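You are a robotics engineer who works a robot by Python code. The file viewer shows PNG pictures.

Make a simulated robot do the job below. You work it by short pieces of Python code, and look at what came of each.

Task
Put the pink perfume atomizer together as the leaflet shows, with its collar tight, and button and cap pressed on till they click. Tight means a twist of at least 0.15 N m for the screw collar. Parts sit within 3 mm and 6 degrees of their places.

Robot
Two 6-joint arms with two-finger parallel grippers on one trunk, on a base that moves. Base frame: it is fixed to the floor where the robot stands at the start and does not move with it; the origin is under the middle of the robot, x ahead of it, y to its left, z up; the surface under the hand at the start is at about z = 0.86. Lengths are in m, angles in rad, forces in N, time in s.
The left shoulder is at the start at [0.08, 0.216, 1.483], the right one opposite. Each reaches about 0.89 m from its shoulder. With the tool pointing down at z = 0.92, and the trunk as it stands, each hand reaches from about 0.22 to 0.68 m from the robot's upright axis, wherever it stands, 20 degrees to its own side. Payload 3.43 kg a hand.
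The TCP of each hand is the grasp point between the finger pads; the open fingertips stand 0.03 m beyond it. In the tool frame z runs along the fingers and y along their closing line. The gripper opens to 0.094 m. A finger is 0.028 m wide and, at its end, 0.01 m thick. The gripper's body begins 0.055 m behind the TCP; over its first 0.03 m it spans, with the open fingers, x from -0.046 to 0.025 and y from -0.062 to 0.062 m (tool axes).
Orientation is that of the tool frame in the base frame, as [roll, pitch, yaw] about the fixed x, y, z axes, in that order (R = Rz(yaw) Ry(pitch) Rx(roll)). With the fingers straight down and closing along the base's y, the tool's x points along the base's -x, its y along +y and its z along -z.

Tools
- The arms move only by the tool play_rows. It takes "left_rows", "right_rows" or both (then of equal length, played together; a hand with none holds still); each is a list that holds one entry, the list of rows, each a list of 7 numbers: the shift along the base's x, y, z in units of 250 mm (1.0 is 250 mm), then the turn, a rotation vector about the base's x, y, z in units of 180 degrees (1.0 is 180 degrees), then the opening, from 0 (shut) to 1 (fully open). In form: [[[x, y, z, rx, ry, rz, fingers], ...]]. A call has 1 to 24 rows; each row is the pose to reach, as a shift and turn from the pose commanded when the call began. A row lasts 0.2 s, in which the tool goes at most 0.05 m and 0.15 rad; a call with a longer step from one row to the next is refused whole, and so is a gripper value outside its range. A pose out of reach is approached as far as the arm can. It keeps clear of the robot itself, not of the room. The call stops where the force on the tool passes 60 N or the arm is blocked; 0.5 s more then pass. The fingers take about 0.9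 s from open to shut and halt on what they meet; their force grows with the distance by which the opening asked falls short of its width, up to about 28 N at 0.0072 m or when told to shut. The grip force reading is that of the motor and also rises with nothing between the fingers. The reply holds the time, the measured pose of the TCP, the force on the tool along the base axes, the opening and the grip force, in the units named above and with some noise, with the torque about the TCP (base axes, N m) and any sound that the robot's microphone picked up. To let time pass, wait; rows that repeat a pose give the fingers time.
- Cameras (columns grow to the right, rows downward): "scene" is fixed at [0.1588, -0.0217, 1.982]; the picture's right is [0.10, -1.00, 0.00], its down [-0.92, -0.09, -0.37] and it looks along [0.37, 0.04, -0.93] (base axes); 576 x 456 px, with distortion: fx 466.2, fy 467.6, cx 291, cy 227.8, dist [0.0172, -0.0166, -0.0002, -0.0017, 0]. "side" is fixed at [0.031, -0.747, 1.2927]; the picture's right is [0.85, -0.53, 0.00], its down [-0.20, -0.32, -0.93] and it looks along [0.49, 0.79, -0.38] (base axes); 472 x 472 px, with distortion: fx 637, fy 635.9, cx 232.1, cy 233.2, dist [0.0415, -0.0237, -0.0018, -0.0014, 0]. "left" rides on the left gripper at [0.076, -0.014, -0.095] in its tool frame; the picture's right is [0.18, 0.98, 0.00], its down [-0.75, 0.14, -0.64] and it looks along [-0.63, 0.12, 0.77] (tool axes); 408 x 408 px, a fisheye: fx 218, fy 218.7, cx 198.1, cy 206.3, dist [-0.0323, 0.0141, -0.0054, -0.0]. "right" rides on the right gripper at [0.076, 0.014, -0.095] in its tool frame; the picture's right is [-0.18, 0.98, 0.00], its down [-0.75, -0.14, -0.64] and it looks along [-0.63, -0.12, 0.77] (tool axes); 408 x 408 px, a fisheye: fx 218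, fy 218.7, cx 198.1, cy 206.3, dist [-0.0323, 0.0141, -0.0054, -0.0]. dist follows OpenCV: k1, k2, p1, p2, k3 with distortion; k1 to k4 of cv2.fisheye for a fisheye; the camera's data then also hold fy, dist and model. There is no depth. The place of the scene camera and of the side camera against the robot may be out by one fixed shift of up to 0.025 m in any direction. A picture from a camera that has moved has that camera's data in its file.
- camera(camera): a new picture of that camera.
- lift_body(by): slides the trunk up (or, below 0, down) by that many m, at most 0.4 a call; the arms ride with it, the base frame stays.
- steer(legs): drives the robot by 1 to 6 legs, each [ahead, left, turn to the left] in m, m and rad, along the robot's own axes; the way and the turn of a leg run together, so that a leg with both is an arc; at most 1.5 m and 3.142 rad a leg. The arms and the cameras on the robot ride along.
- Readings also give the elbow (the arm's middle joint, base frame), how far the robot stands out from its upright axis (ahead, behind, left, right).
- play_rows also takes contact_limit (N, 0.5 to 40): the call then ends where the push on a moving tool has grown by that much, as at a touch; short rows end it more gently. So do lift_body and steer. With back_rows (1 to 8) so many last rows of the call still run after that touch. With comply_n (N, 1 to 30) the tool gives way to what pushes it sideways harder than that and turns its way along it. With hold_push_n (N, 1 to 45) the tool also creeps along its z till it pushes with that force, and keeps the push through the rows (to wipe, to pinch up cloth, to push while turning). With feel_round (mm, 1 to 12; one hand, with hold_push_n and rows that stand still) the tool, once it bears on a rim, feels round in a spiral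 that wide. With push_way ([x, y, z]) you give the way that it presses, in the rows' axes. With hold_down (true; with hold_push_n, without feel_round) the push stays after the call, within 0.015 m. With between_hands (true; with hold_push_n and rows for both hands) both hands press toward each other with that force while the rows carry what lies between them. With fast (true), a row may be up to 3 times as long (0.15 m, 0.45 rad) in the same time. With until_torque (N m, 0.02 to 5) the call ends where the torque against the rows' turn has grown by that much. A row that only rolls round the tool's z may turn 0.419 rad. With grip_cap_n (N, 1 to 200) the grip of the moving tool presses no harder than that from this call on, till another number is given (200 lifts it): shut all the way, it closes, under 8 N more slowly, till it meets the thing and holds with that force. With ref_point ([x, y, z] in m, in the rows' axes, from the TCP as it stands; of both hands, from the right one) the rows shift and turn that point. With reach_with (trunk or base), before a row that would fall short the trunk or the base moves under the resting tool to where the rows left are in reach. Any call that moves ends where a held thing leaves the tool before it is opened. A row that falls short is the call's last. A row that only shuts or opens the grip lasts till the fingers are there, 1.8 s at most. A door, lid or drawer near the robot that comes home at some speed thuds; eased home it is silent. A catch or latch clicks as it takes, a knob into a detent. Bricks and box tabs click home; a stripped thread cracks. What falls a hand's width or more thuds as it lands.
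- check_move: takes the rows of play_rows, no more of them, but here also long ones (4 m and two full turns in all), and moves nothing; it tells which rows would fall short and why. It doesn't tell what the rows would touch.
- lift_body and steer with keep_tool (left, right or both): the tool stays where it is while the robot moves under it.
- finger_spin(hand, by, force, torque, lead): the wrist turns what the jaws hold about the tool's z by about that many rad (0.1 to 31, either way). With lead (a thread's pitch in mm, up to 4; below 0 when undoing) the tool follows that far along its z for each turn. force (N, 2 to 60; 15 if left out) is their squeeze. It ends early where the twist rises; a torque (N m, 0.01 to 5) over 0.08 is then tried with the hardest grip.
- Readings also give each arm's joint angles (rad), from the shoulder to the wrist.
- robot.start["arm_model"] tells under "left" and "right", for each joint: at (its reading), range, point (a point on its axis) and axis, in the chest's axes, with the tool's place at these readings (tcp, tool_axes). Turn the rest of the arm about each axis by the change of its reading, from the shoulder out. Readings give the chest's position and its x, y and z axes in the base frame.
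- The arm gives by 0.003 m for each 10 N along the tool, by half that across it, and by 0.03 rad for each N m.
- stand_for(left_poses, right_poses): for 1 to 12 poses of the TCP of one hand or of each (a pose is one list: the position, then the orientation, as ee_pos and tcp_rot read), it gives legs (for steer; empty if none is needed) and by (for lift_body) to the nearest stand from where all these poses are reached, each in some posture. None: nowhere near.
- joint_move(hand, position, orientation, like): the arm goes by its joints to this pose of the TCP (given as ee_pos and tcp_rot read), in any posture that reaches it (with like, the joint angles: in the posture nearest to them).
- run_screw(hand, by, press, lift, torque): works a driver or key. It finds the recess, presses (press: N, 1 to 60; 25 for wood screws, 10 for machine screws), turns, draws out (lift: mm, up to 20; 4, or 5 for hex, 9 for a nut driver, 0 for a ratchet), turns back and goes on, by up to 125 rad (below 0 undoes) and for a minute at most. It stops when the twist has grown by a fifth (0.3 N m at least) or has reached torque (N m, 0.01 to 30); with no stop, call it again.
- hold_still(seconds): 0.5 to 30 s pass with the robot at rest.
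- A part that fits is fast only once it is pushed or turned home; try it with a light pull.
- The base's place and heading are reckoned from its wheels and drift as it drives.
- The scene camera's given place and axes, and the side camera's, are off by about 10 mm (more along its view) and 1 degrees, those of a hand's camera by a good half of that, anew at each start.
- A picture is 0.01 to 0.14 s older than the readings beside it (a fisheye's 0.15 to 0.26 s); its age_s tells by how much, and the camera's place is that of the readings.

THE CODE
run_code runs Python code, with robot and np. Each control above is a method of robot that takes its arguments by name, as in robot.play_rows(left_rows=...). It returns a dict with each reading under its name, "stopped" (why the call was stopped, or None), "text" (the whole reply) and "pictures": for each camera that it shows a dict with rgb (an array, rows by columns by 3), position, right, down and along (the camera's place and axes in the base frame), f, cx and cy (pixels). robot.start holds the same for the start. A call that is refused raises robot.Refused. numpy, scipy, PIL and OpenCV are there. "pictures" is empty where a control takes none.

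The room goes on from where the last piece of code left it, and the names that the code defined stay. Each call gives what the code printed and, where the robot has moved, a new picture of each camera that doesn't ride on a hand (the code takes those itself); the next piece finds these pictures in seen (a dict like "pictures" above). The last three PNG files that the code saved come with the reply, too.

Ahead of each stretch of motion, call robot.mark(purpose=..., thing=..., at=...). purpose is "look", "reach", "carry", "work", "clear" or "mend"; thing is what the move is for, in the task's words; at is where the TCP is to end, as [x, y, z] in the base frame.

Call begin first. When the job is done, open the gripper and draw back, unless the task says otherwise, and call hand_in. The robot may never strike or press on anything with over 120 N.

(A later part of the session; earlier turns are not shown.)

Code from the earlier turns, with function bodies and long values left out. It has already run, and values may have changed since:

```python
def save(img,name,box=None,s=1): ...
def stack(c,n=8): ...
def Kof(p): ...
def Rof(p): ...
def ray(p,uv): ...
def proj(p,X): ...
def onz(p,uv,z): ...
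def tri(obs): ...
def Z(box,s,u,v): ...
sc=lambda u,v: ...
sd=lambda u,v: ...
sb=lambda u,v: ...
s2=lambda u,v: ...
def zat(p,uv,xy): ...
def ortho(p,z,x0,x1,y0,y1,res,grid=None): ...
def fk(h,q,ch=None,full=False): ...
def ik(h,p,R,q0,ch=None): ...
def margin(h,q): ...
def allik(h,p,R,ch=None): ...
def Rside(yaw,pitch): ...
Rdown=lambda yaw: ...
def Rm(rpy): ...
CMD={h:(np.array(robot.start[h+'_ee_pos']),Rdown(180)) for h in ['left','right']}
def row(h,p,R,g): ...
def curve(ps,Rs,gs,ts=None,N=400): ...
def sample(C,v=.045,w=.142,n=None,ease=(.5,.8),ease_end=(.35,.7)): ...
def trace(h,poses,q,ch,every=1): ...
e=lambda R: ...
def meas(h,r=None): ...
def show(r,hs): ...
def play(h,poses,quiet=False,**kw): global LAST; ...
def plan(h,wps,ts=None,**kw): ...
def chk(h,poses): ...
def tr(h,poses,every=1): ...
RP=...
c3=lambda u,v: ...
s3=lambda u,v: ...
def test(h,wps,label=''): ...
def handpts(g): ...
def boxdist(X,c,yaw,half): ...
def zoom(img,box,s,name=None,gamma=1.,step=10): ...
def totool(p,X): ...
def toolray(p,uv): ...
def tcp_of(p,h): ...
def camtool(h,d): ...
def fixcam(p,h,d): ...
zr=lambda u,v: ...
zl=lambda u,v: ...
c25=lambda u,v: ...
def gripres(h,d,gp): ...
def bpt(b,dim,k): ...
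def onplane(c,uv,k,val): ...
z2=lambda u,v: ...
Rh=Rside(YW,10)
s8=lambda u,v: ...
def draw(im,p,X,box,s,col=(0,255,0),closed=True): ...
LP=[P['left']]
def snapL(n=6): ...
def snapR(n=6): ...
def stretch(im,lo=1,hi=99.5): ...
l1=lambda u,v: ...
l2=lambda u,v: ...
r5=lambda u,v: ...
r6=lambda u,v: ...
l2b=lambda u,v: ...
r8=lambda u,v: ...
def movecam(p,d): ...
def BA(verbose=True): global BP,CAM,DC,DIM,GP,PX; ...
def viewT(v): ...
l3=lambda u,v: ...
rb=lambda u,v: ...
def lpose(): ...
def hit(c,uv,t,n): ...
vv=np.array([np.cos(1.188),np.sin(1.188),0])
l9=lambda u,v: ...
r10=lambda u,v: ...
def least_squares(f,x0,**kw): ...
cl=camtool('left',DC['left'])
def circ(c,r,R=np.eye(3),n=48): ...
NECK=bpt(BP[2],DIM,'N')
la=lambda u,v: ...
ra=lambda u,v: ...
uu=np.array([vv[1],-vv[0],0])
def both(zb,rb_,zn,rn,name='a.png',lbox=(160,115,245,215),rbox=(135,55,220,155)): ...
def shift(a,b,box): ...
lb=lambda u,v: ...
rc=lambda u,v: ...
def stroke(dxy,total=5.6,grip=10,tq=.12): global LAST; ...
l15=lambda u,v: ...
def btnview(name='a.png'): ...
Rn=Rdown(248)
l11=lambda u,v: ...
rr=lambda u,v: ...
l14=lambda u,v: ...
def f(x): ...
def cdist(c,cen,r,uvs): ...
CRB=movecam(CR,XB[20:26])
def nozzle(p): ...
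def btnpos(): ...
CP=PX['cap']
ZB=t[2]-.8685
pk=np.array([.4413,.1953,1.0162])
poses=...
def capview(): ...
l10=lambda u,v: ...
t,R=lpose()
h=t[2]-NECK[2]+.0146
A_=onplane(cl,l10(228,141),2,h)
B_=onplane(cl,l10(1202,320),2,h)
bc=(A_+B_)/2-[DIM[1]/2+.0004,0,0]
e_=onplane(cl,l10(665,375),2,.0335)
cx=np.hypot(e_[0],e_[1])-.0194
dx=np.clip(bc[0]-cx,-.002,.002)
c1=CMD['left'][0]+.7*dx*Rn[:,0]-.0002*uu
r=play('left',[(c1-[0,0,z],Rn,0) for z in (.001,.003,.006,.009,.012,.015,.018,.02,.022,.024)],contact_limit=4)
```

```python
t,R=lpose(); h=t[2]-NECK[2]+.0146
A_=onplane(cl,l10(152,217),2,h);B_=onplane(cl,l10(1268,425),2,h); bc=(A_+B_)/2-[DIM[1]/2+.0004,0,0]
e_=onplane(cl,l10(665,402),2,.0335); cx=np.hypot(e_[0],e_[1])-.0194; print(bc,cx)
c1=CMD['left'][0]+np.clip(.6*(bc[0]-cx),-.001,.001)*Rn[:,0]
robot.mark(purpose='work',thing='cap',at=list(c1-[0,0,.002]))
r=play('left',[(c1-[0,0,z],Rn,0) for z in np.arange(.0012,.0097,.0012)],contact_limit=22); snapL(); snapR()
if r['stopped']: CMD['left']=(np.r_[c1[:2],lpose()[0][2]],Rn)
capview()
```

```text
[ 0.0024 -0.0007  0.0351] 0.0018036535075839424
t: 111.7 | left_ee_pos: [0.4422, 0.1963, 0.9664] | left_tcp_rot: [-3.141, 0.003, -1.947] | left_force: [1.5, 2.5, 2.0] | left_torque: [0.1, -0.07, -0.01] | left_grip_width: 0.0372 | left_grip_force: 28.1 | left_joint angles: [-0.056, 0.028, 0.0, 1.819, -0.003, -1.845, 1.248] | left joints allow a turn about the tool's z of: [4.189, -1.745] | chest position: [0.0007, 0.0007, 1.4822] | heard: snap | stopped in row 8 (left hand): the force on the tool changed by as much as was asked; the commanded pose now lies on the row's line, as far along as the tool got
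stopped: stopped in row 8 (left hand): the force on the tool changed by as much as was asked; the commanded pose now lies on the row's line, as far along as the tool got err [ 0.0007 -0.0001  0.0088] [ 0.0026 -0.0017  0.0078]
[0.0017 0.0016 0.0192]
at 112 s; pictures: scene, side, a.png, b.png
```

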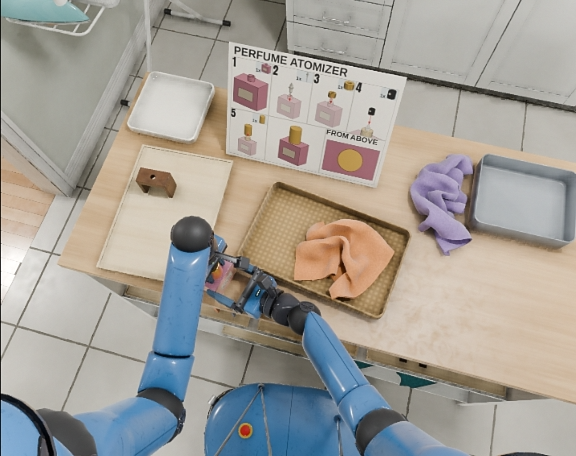

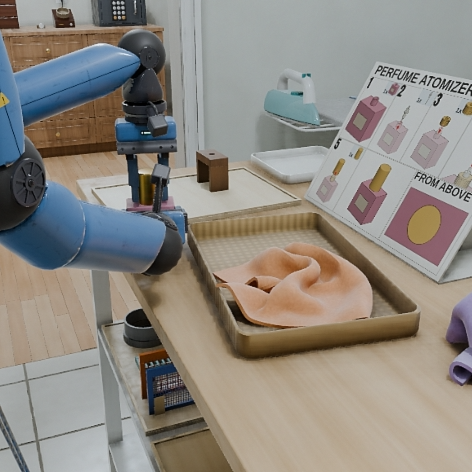

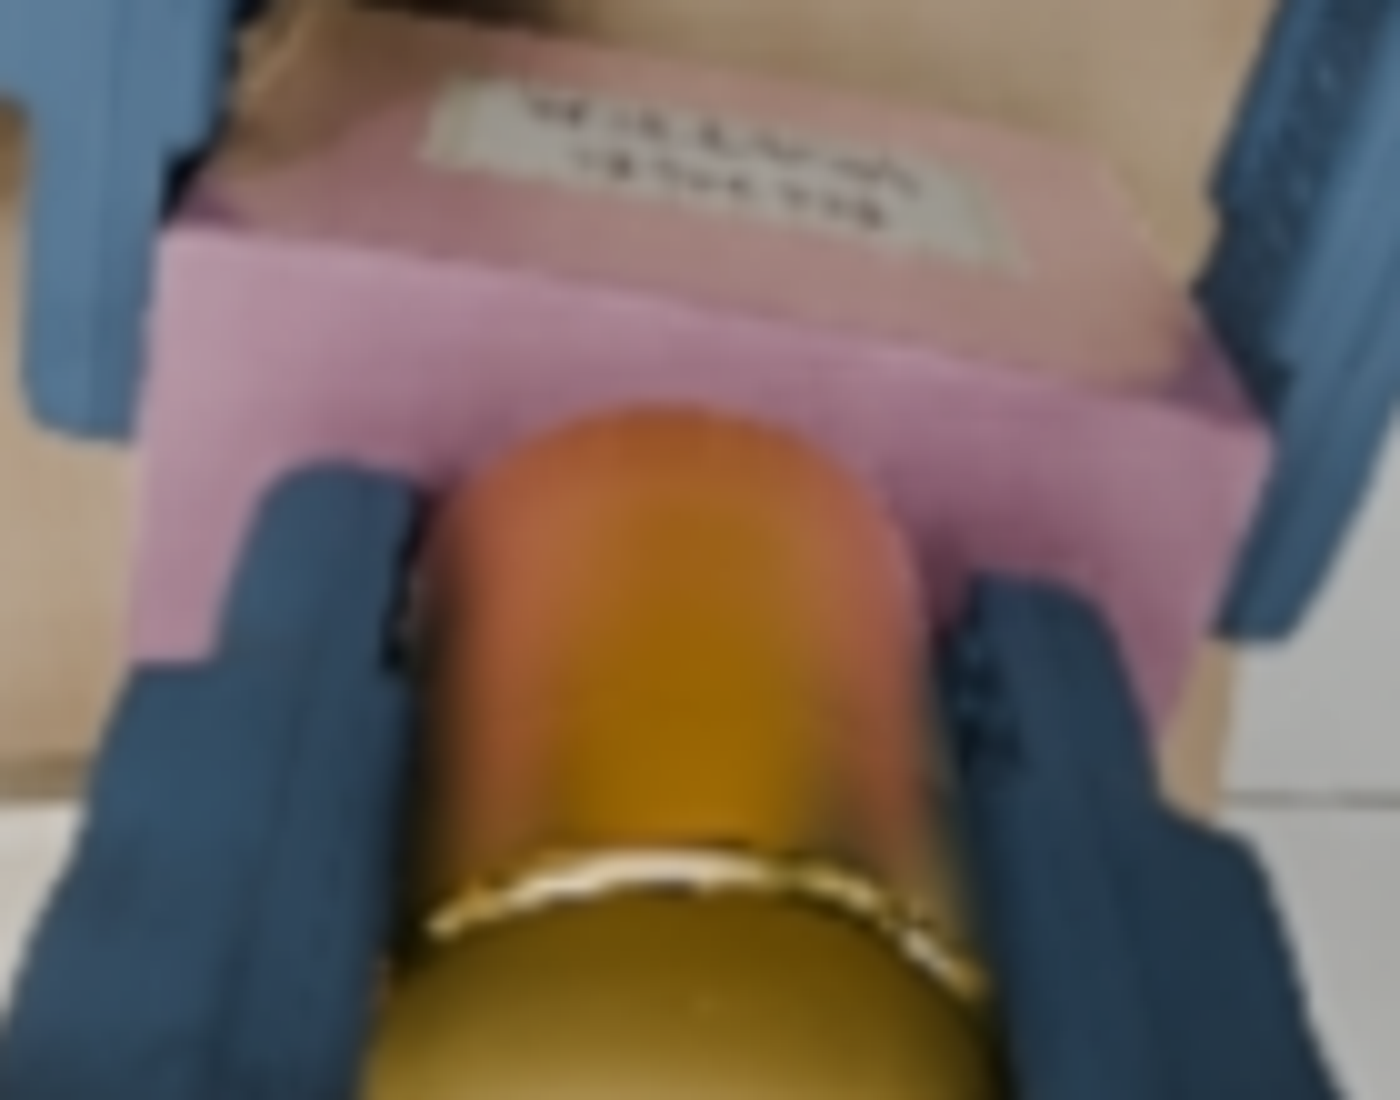

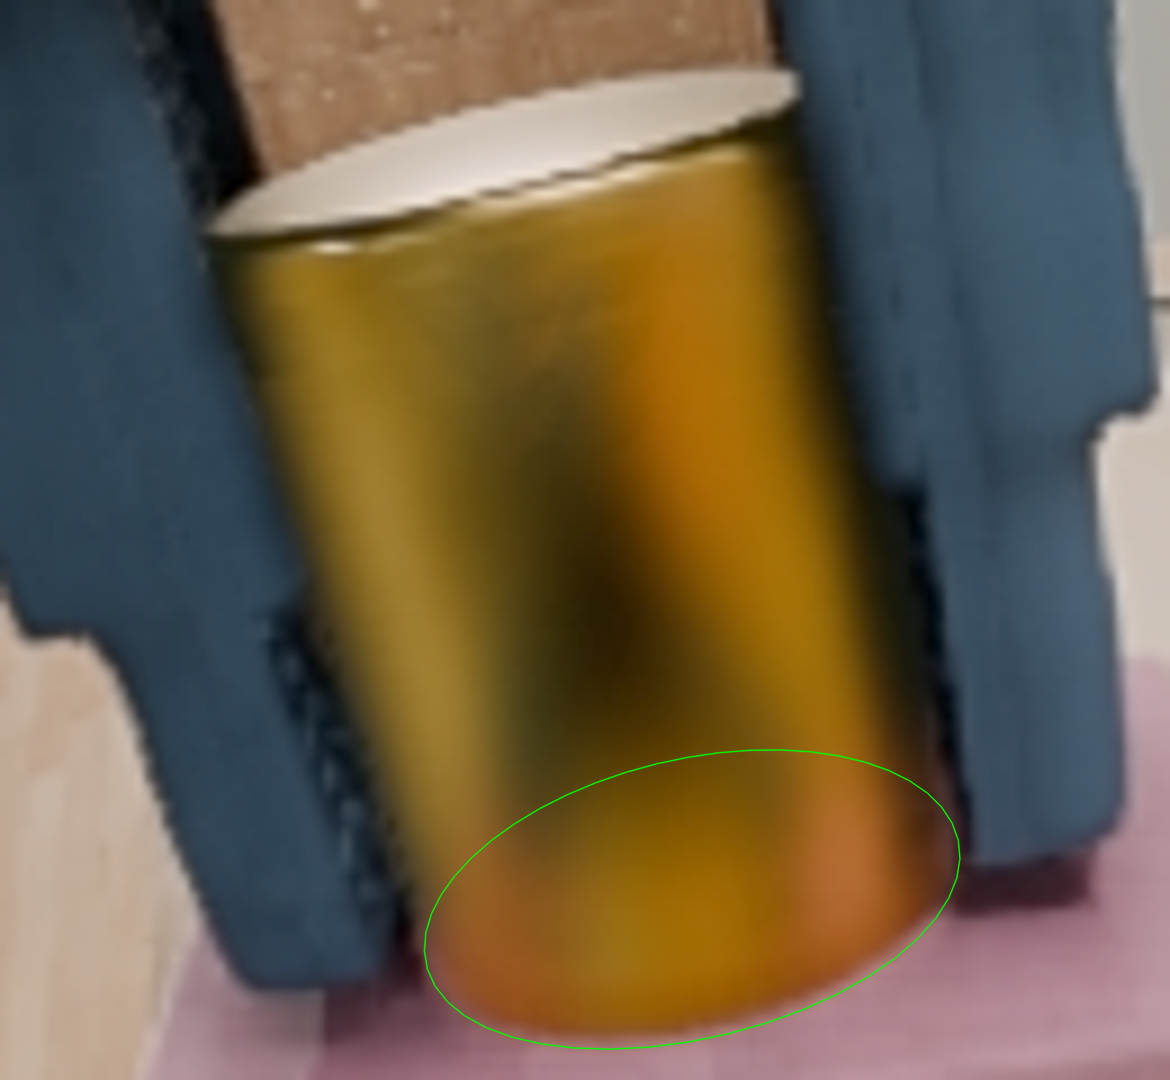

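```python
c1=CMD['left'][0]+[.0002,.0003,0]
r=play('left',[(c1+[0,0,z],Rn,0) for z in (.001,.002)]); show(r,['right']); snapL(); snapR()
print('cap top shift px',shift(RP[-2],RP[-1],(145,44,198,72)))
capview()
```

```text
t: 112.3 | left_ee_pos: [0.4422, 0.1964, 0.9664] | left_tcp_rot: [-3.141, 0.001, -1.947] | left_force: [2.5, 1.5, -5.4] | left_torque: [0.06, -0.15, 0.02] | left_grip_width: 0.0372 | left_grip_force: 27.8 | left_joint angles: [-0.054, 0.026, 0.0, 1.82, -0.002, -1.845, 1.248] | left joints allow a turn about the tool's z of: [4.189, -1.745] | chest position: [0.0011, -0.0003, 1.4821]
stopped: None err [ 0.0005 -0.0003 -0.0015] [ 0.0007 -0.0009  0.0078]
t: 112.3 | right_ee_pos: [0.4281, 0.1627, 0.9155] | right_tcp_rot: [3.138, -1.396, 1.182] | right_force: [-2.6, -1.3, 1.0] | right_torque: [-0.08, -0.08, 0.0] | right_grip_width: 0.0797 | right_grip_force: 28.0 | right_joint angles: [-0.614, 0.072, 0.0, 1.044, 1.951, -0.604, 1.007] | left joints allow a turn about the tool's z of: [4.189, -1.745] | chest position: [0.0011, -0.0003, 1.4821]
cap top shift px [-0.076   0.0208]
[0.0017 0.0017 0.0192]
at 112 s; pictures: scene, side, a.png, b.png
```

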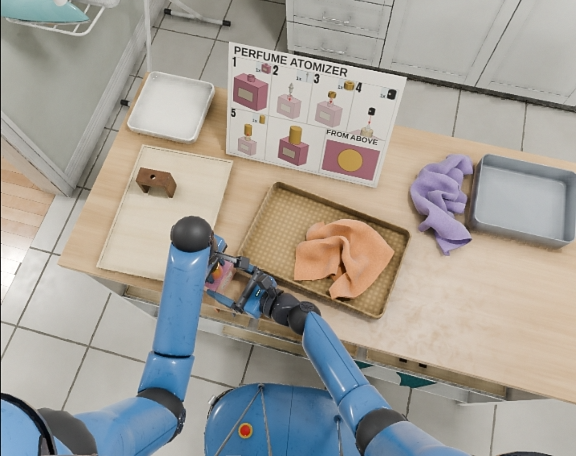

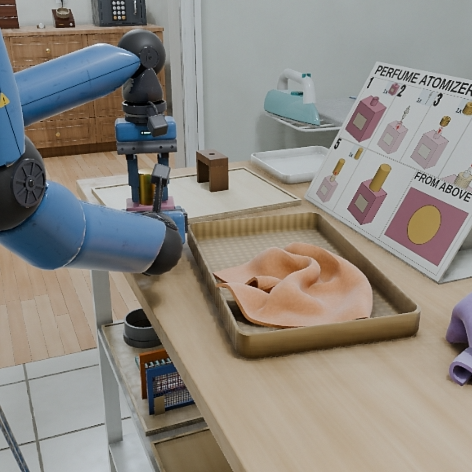

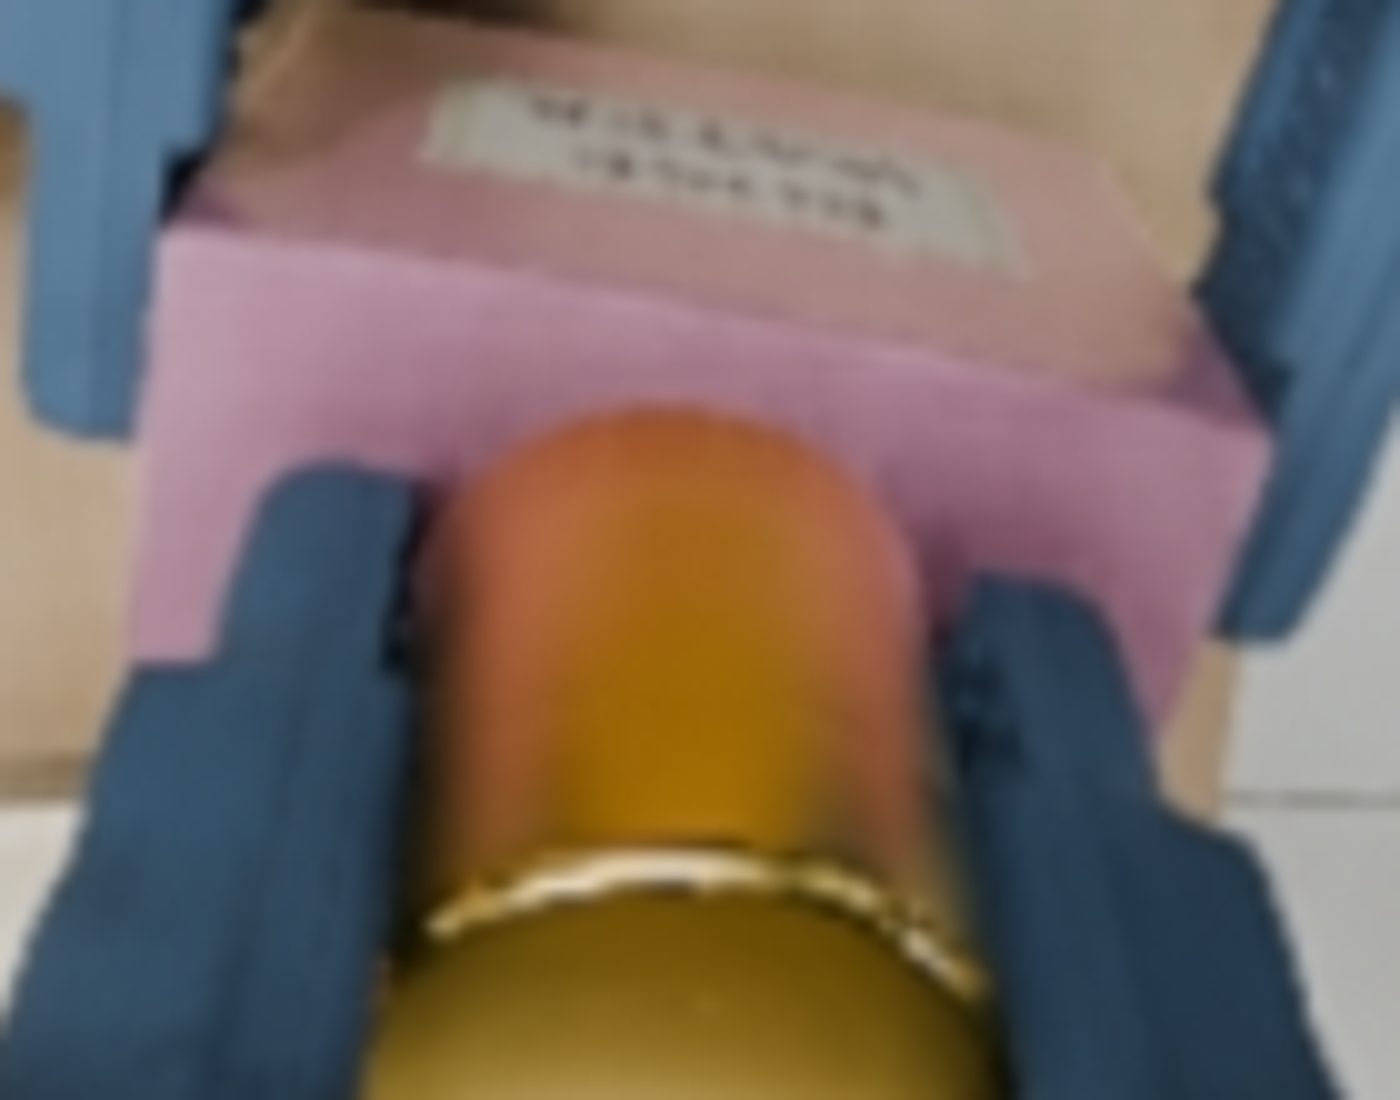

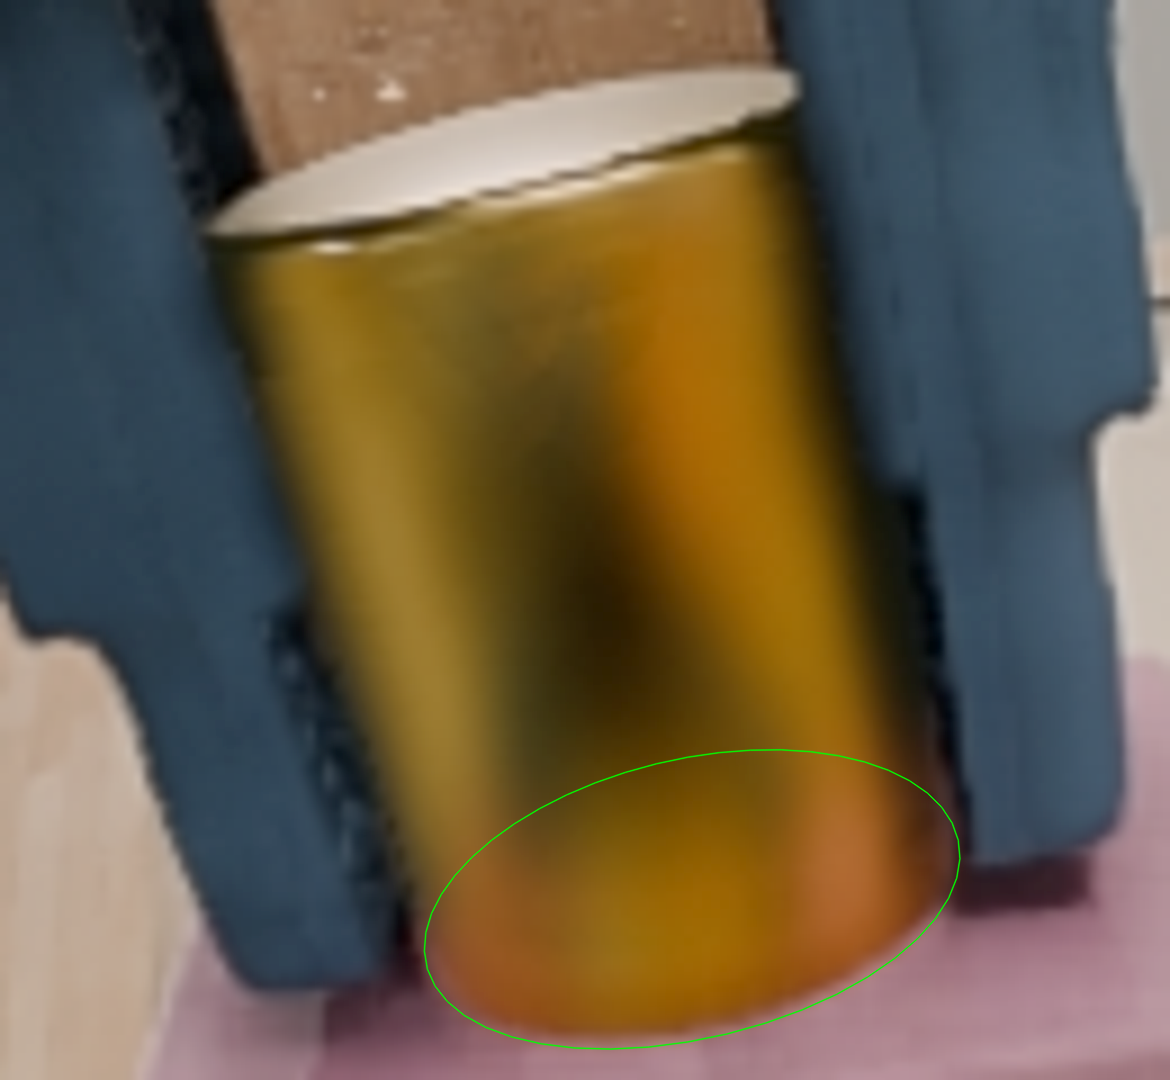

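```python
c=CMD['left'][0]
poses=[(c,Rn,.62)]+sample(curve([c,c+.02*vv+[0,0,.018],[.495,.335,1.02]],[Rn]*3,[.62,.72,1]),v=.04,ease=(.3,.7))
cr=CMD['right'][0]
posesR=[(cr,Rh,1)]+sample(curve([cr,cr-.03*vv+[0,0,.012],[.42,.03,.985]],[Rh]*3,[1,1,1]),v=.04,ease=(.3,.6))
print(np.array([boxdist(p+handpts(g)@R.T,np.array([NECK[0],NECK[1],.897]),68,[.025,.04,.036]) for p,R,g in posesR]))
if chk('left',poses):
    robot.mark(purpose='clear',thing='cap',at=list(poses[-1][0])); play('left',poses); snapR(); RCAP=RP[-1]
    if chk('right',posesR):
        robot.mark(purpose='clear',thing='pink perfume atomizer',at=list(posesR[-1][0])); play('right',posesR); snapR()
    b=zoom(RCAP['rgb'],(115,30,275,190),7,gamma=.8).copy()
    for z_ in(-.0138,.0375): draw(b,CRB,circ(NECK+[0,0,z_],.019),(115,30),7)
    save(b,'a.png'); save(RP[-1]['rgb'],'b.png',None,2.5); zoom(stack('side')['rgb'],(90,140,250,260),8,'c.png')
```

```text
[0.0056 0.0039 0.0119 0.0444 0.0778 0.101  0.1127]
7 rows: every row is in reach
t: 115.1 | left_ee_pos: [0.4958, 0.336, 1.0211] | left_tcp_rot: [-3.138, -0.002, -1.948] | left_force: [0.2, 0.3, -0.4] | left_torque: [-0.02, 0.02, 0.01] | left_grip_width: 0.0925 | left_grip_force: 0.1 | left_joint angles: [0.283, 0.244, 0.0, 1.716, 0.003, -1.96, 0.909] | left joints allow a turn about the tool's z of: [3.84, -2.094] | chest position: [-0.0003, -0.0004, 1.4827]
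stopped: None err [0.0008 0.001  0.0011] [-0.0032 -0.0026  0.0068]
7 rows: every row is in reach
t: 118.8 | right_ee_pos: [0.4213, 0.031, 0.984] | right_tcp_rot: [-3.141, -1.393, 1.181] | right_force: [-0.6, 0.5, -0.5] | right_torque: [-0.03, -0.02, -0.03] | right_grip_width: 0.0935 | right_grip_force: 0.0 | right_joint angles: [-0.223, -0.195, 0.0, 1.566, 1.497, -0.937, 1.45] | right joints allow a turn about the tool's z of: [1.571, -4.363] | chest position: [-0.0001, -0.0006, 1.4827]
stopped: None err [ 0.0013  0.001  -0.001 ] [-0.003   0.0013 -0.0052]
at 119 s; pictures: scene, side, a.png, b.png, c.png
```

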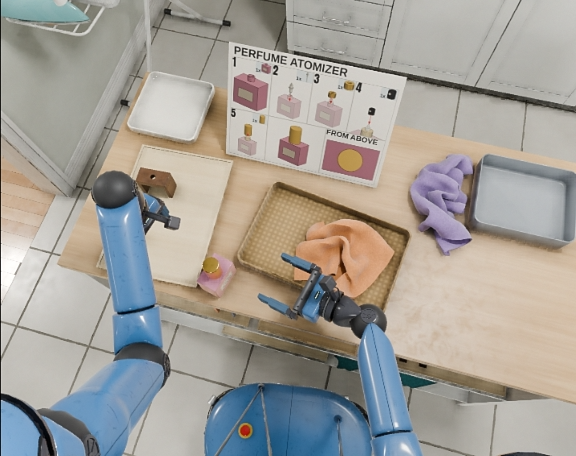

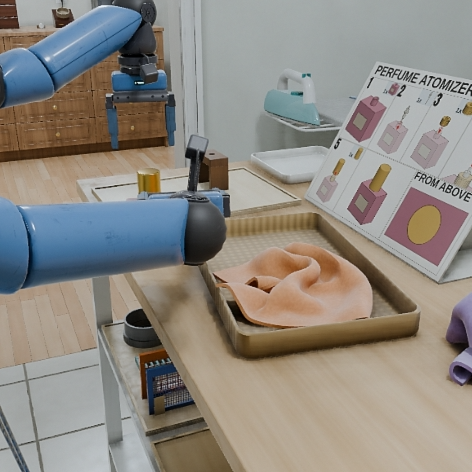

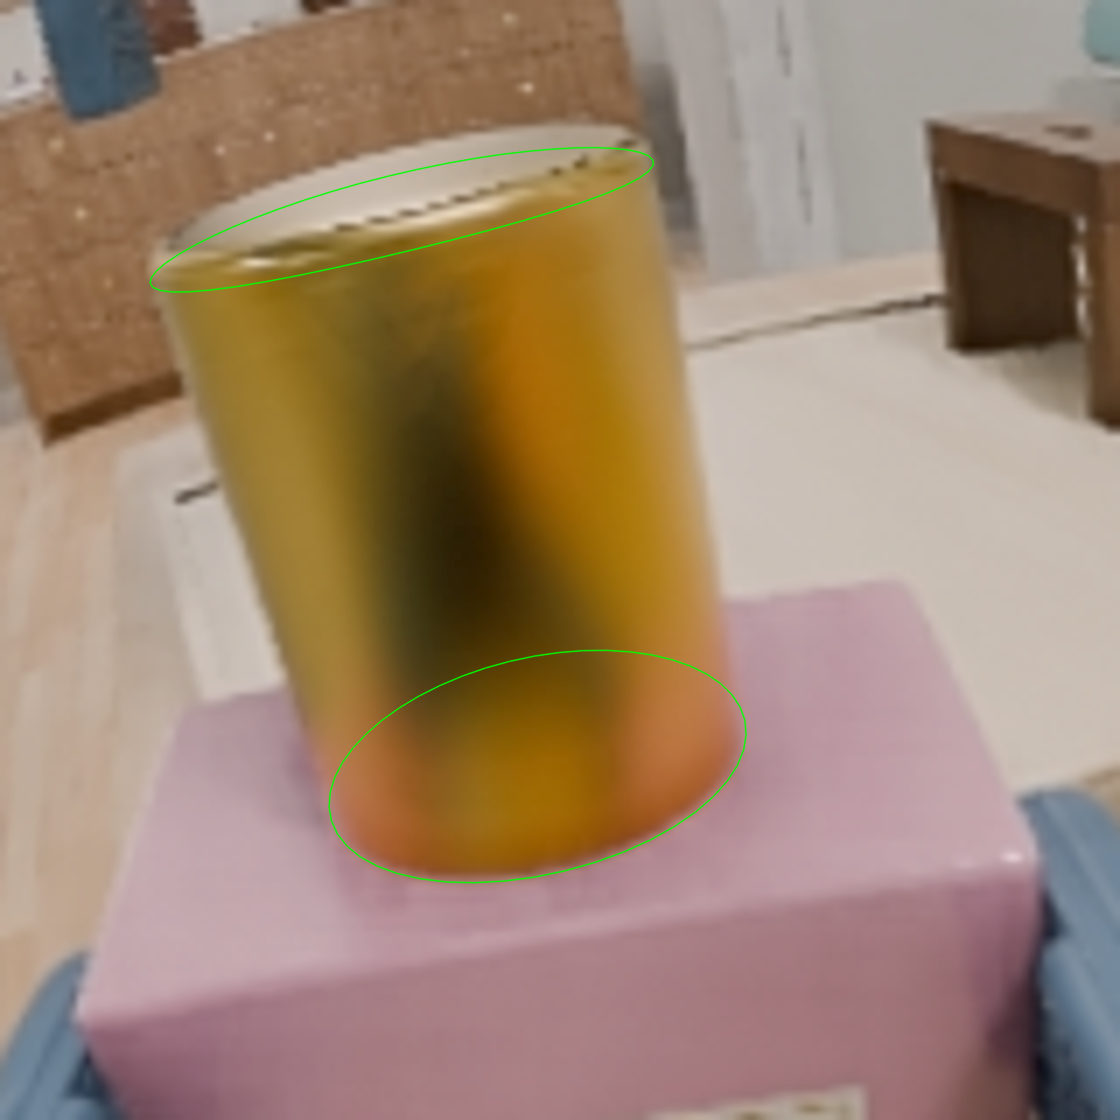

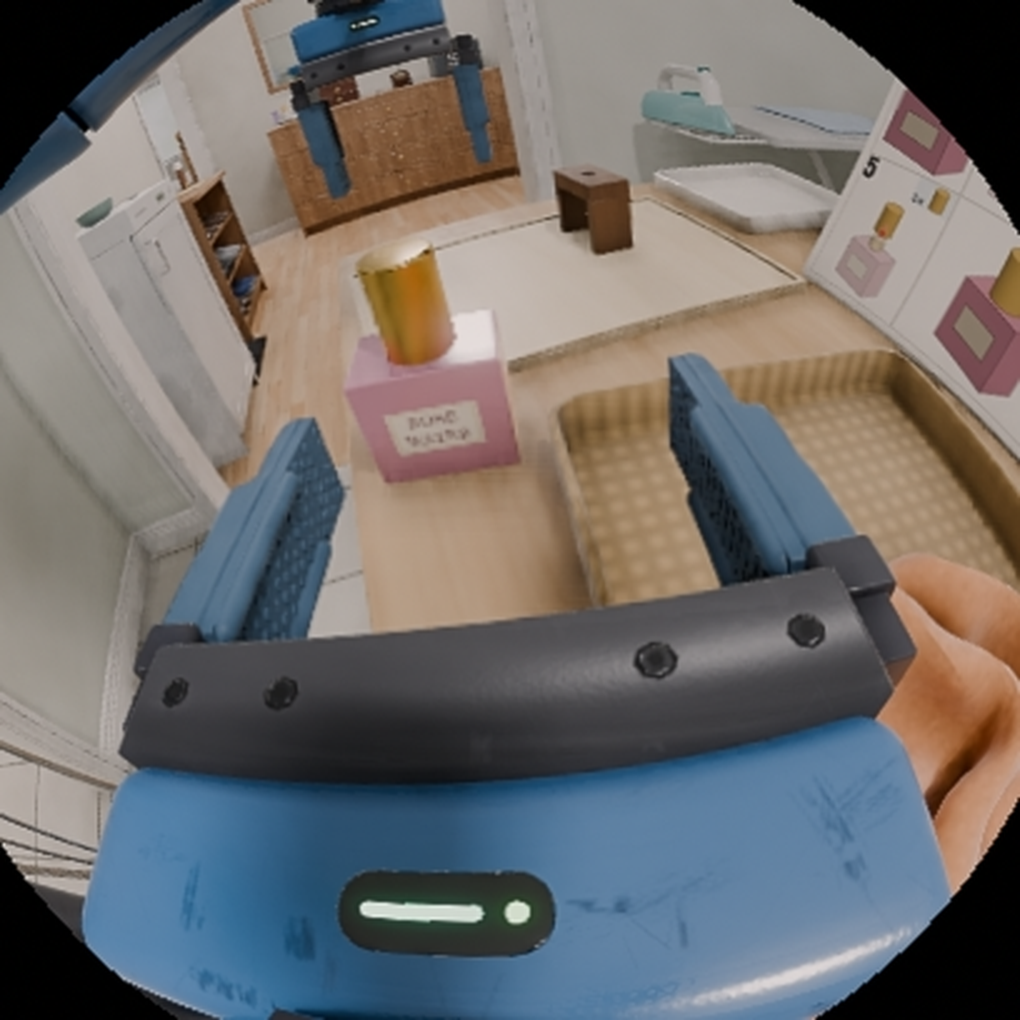

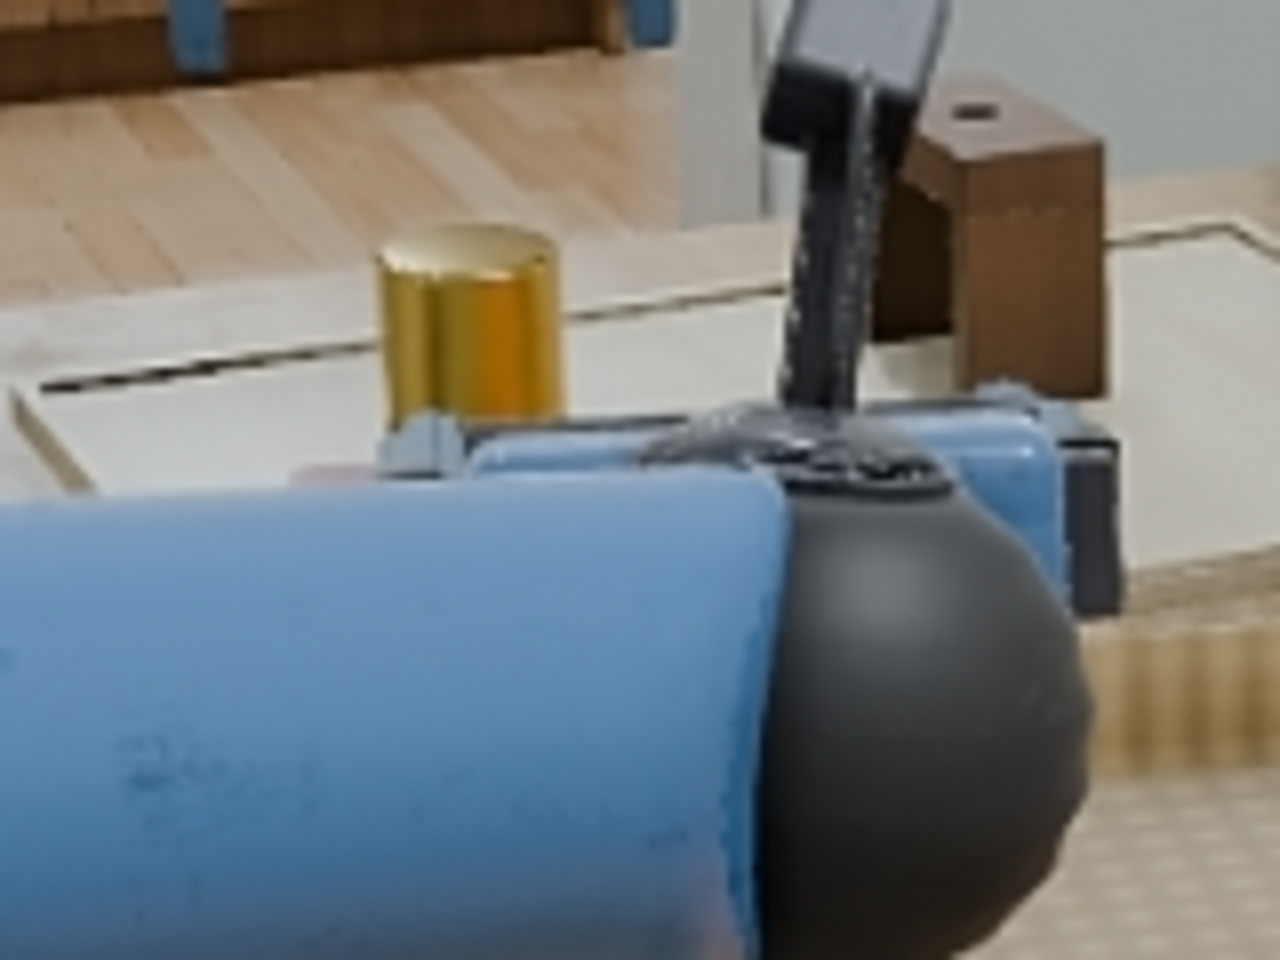

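Request:
hand_in()

```text
Handed in.
```

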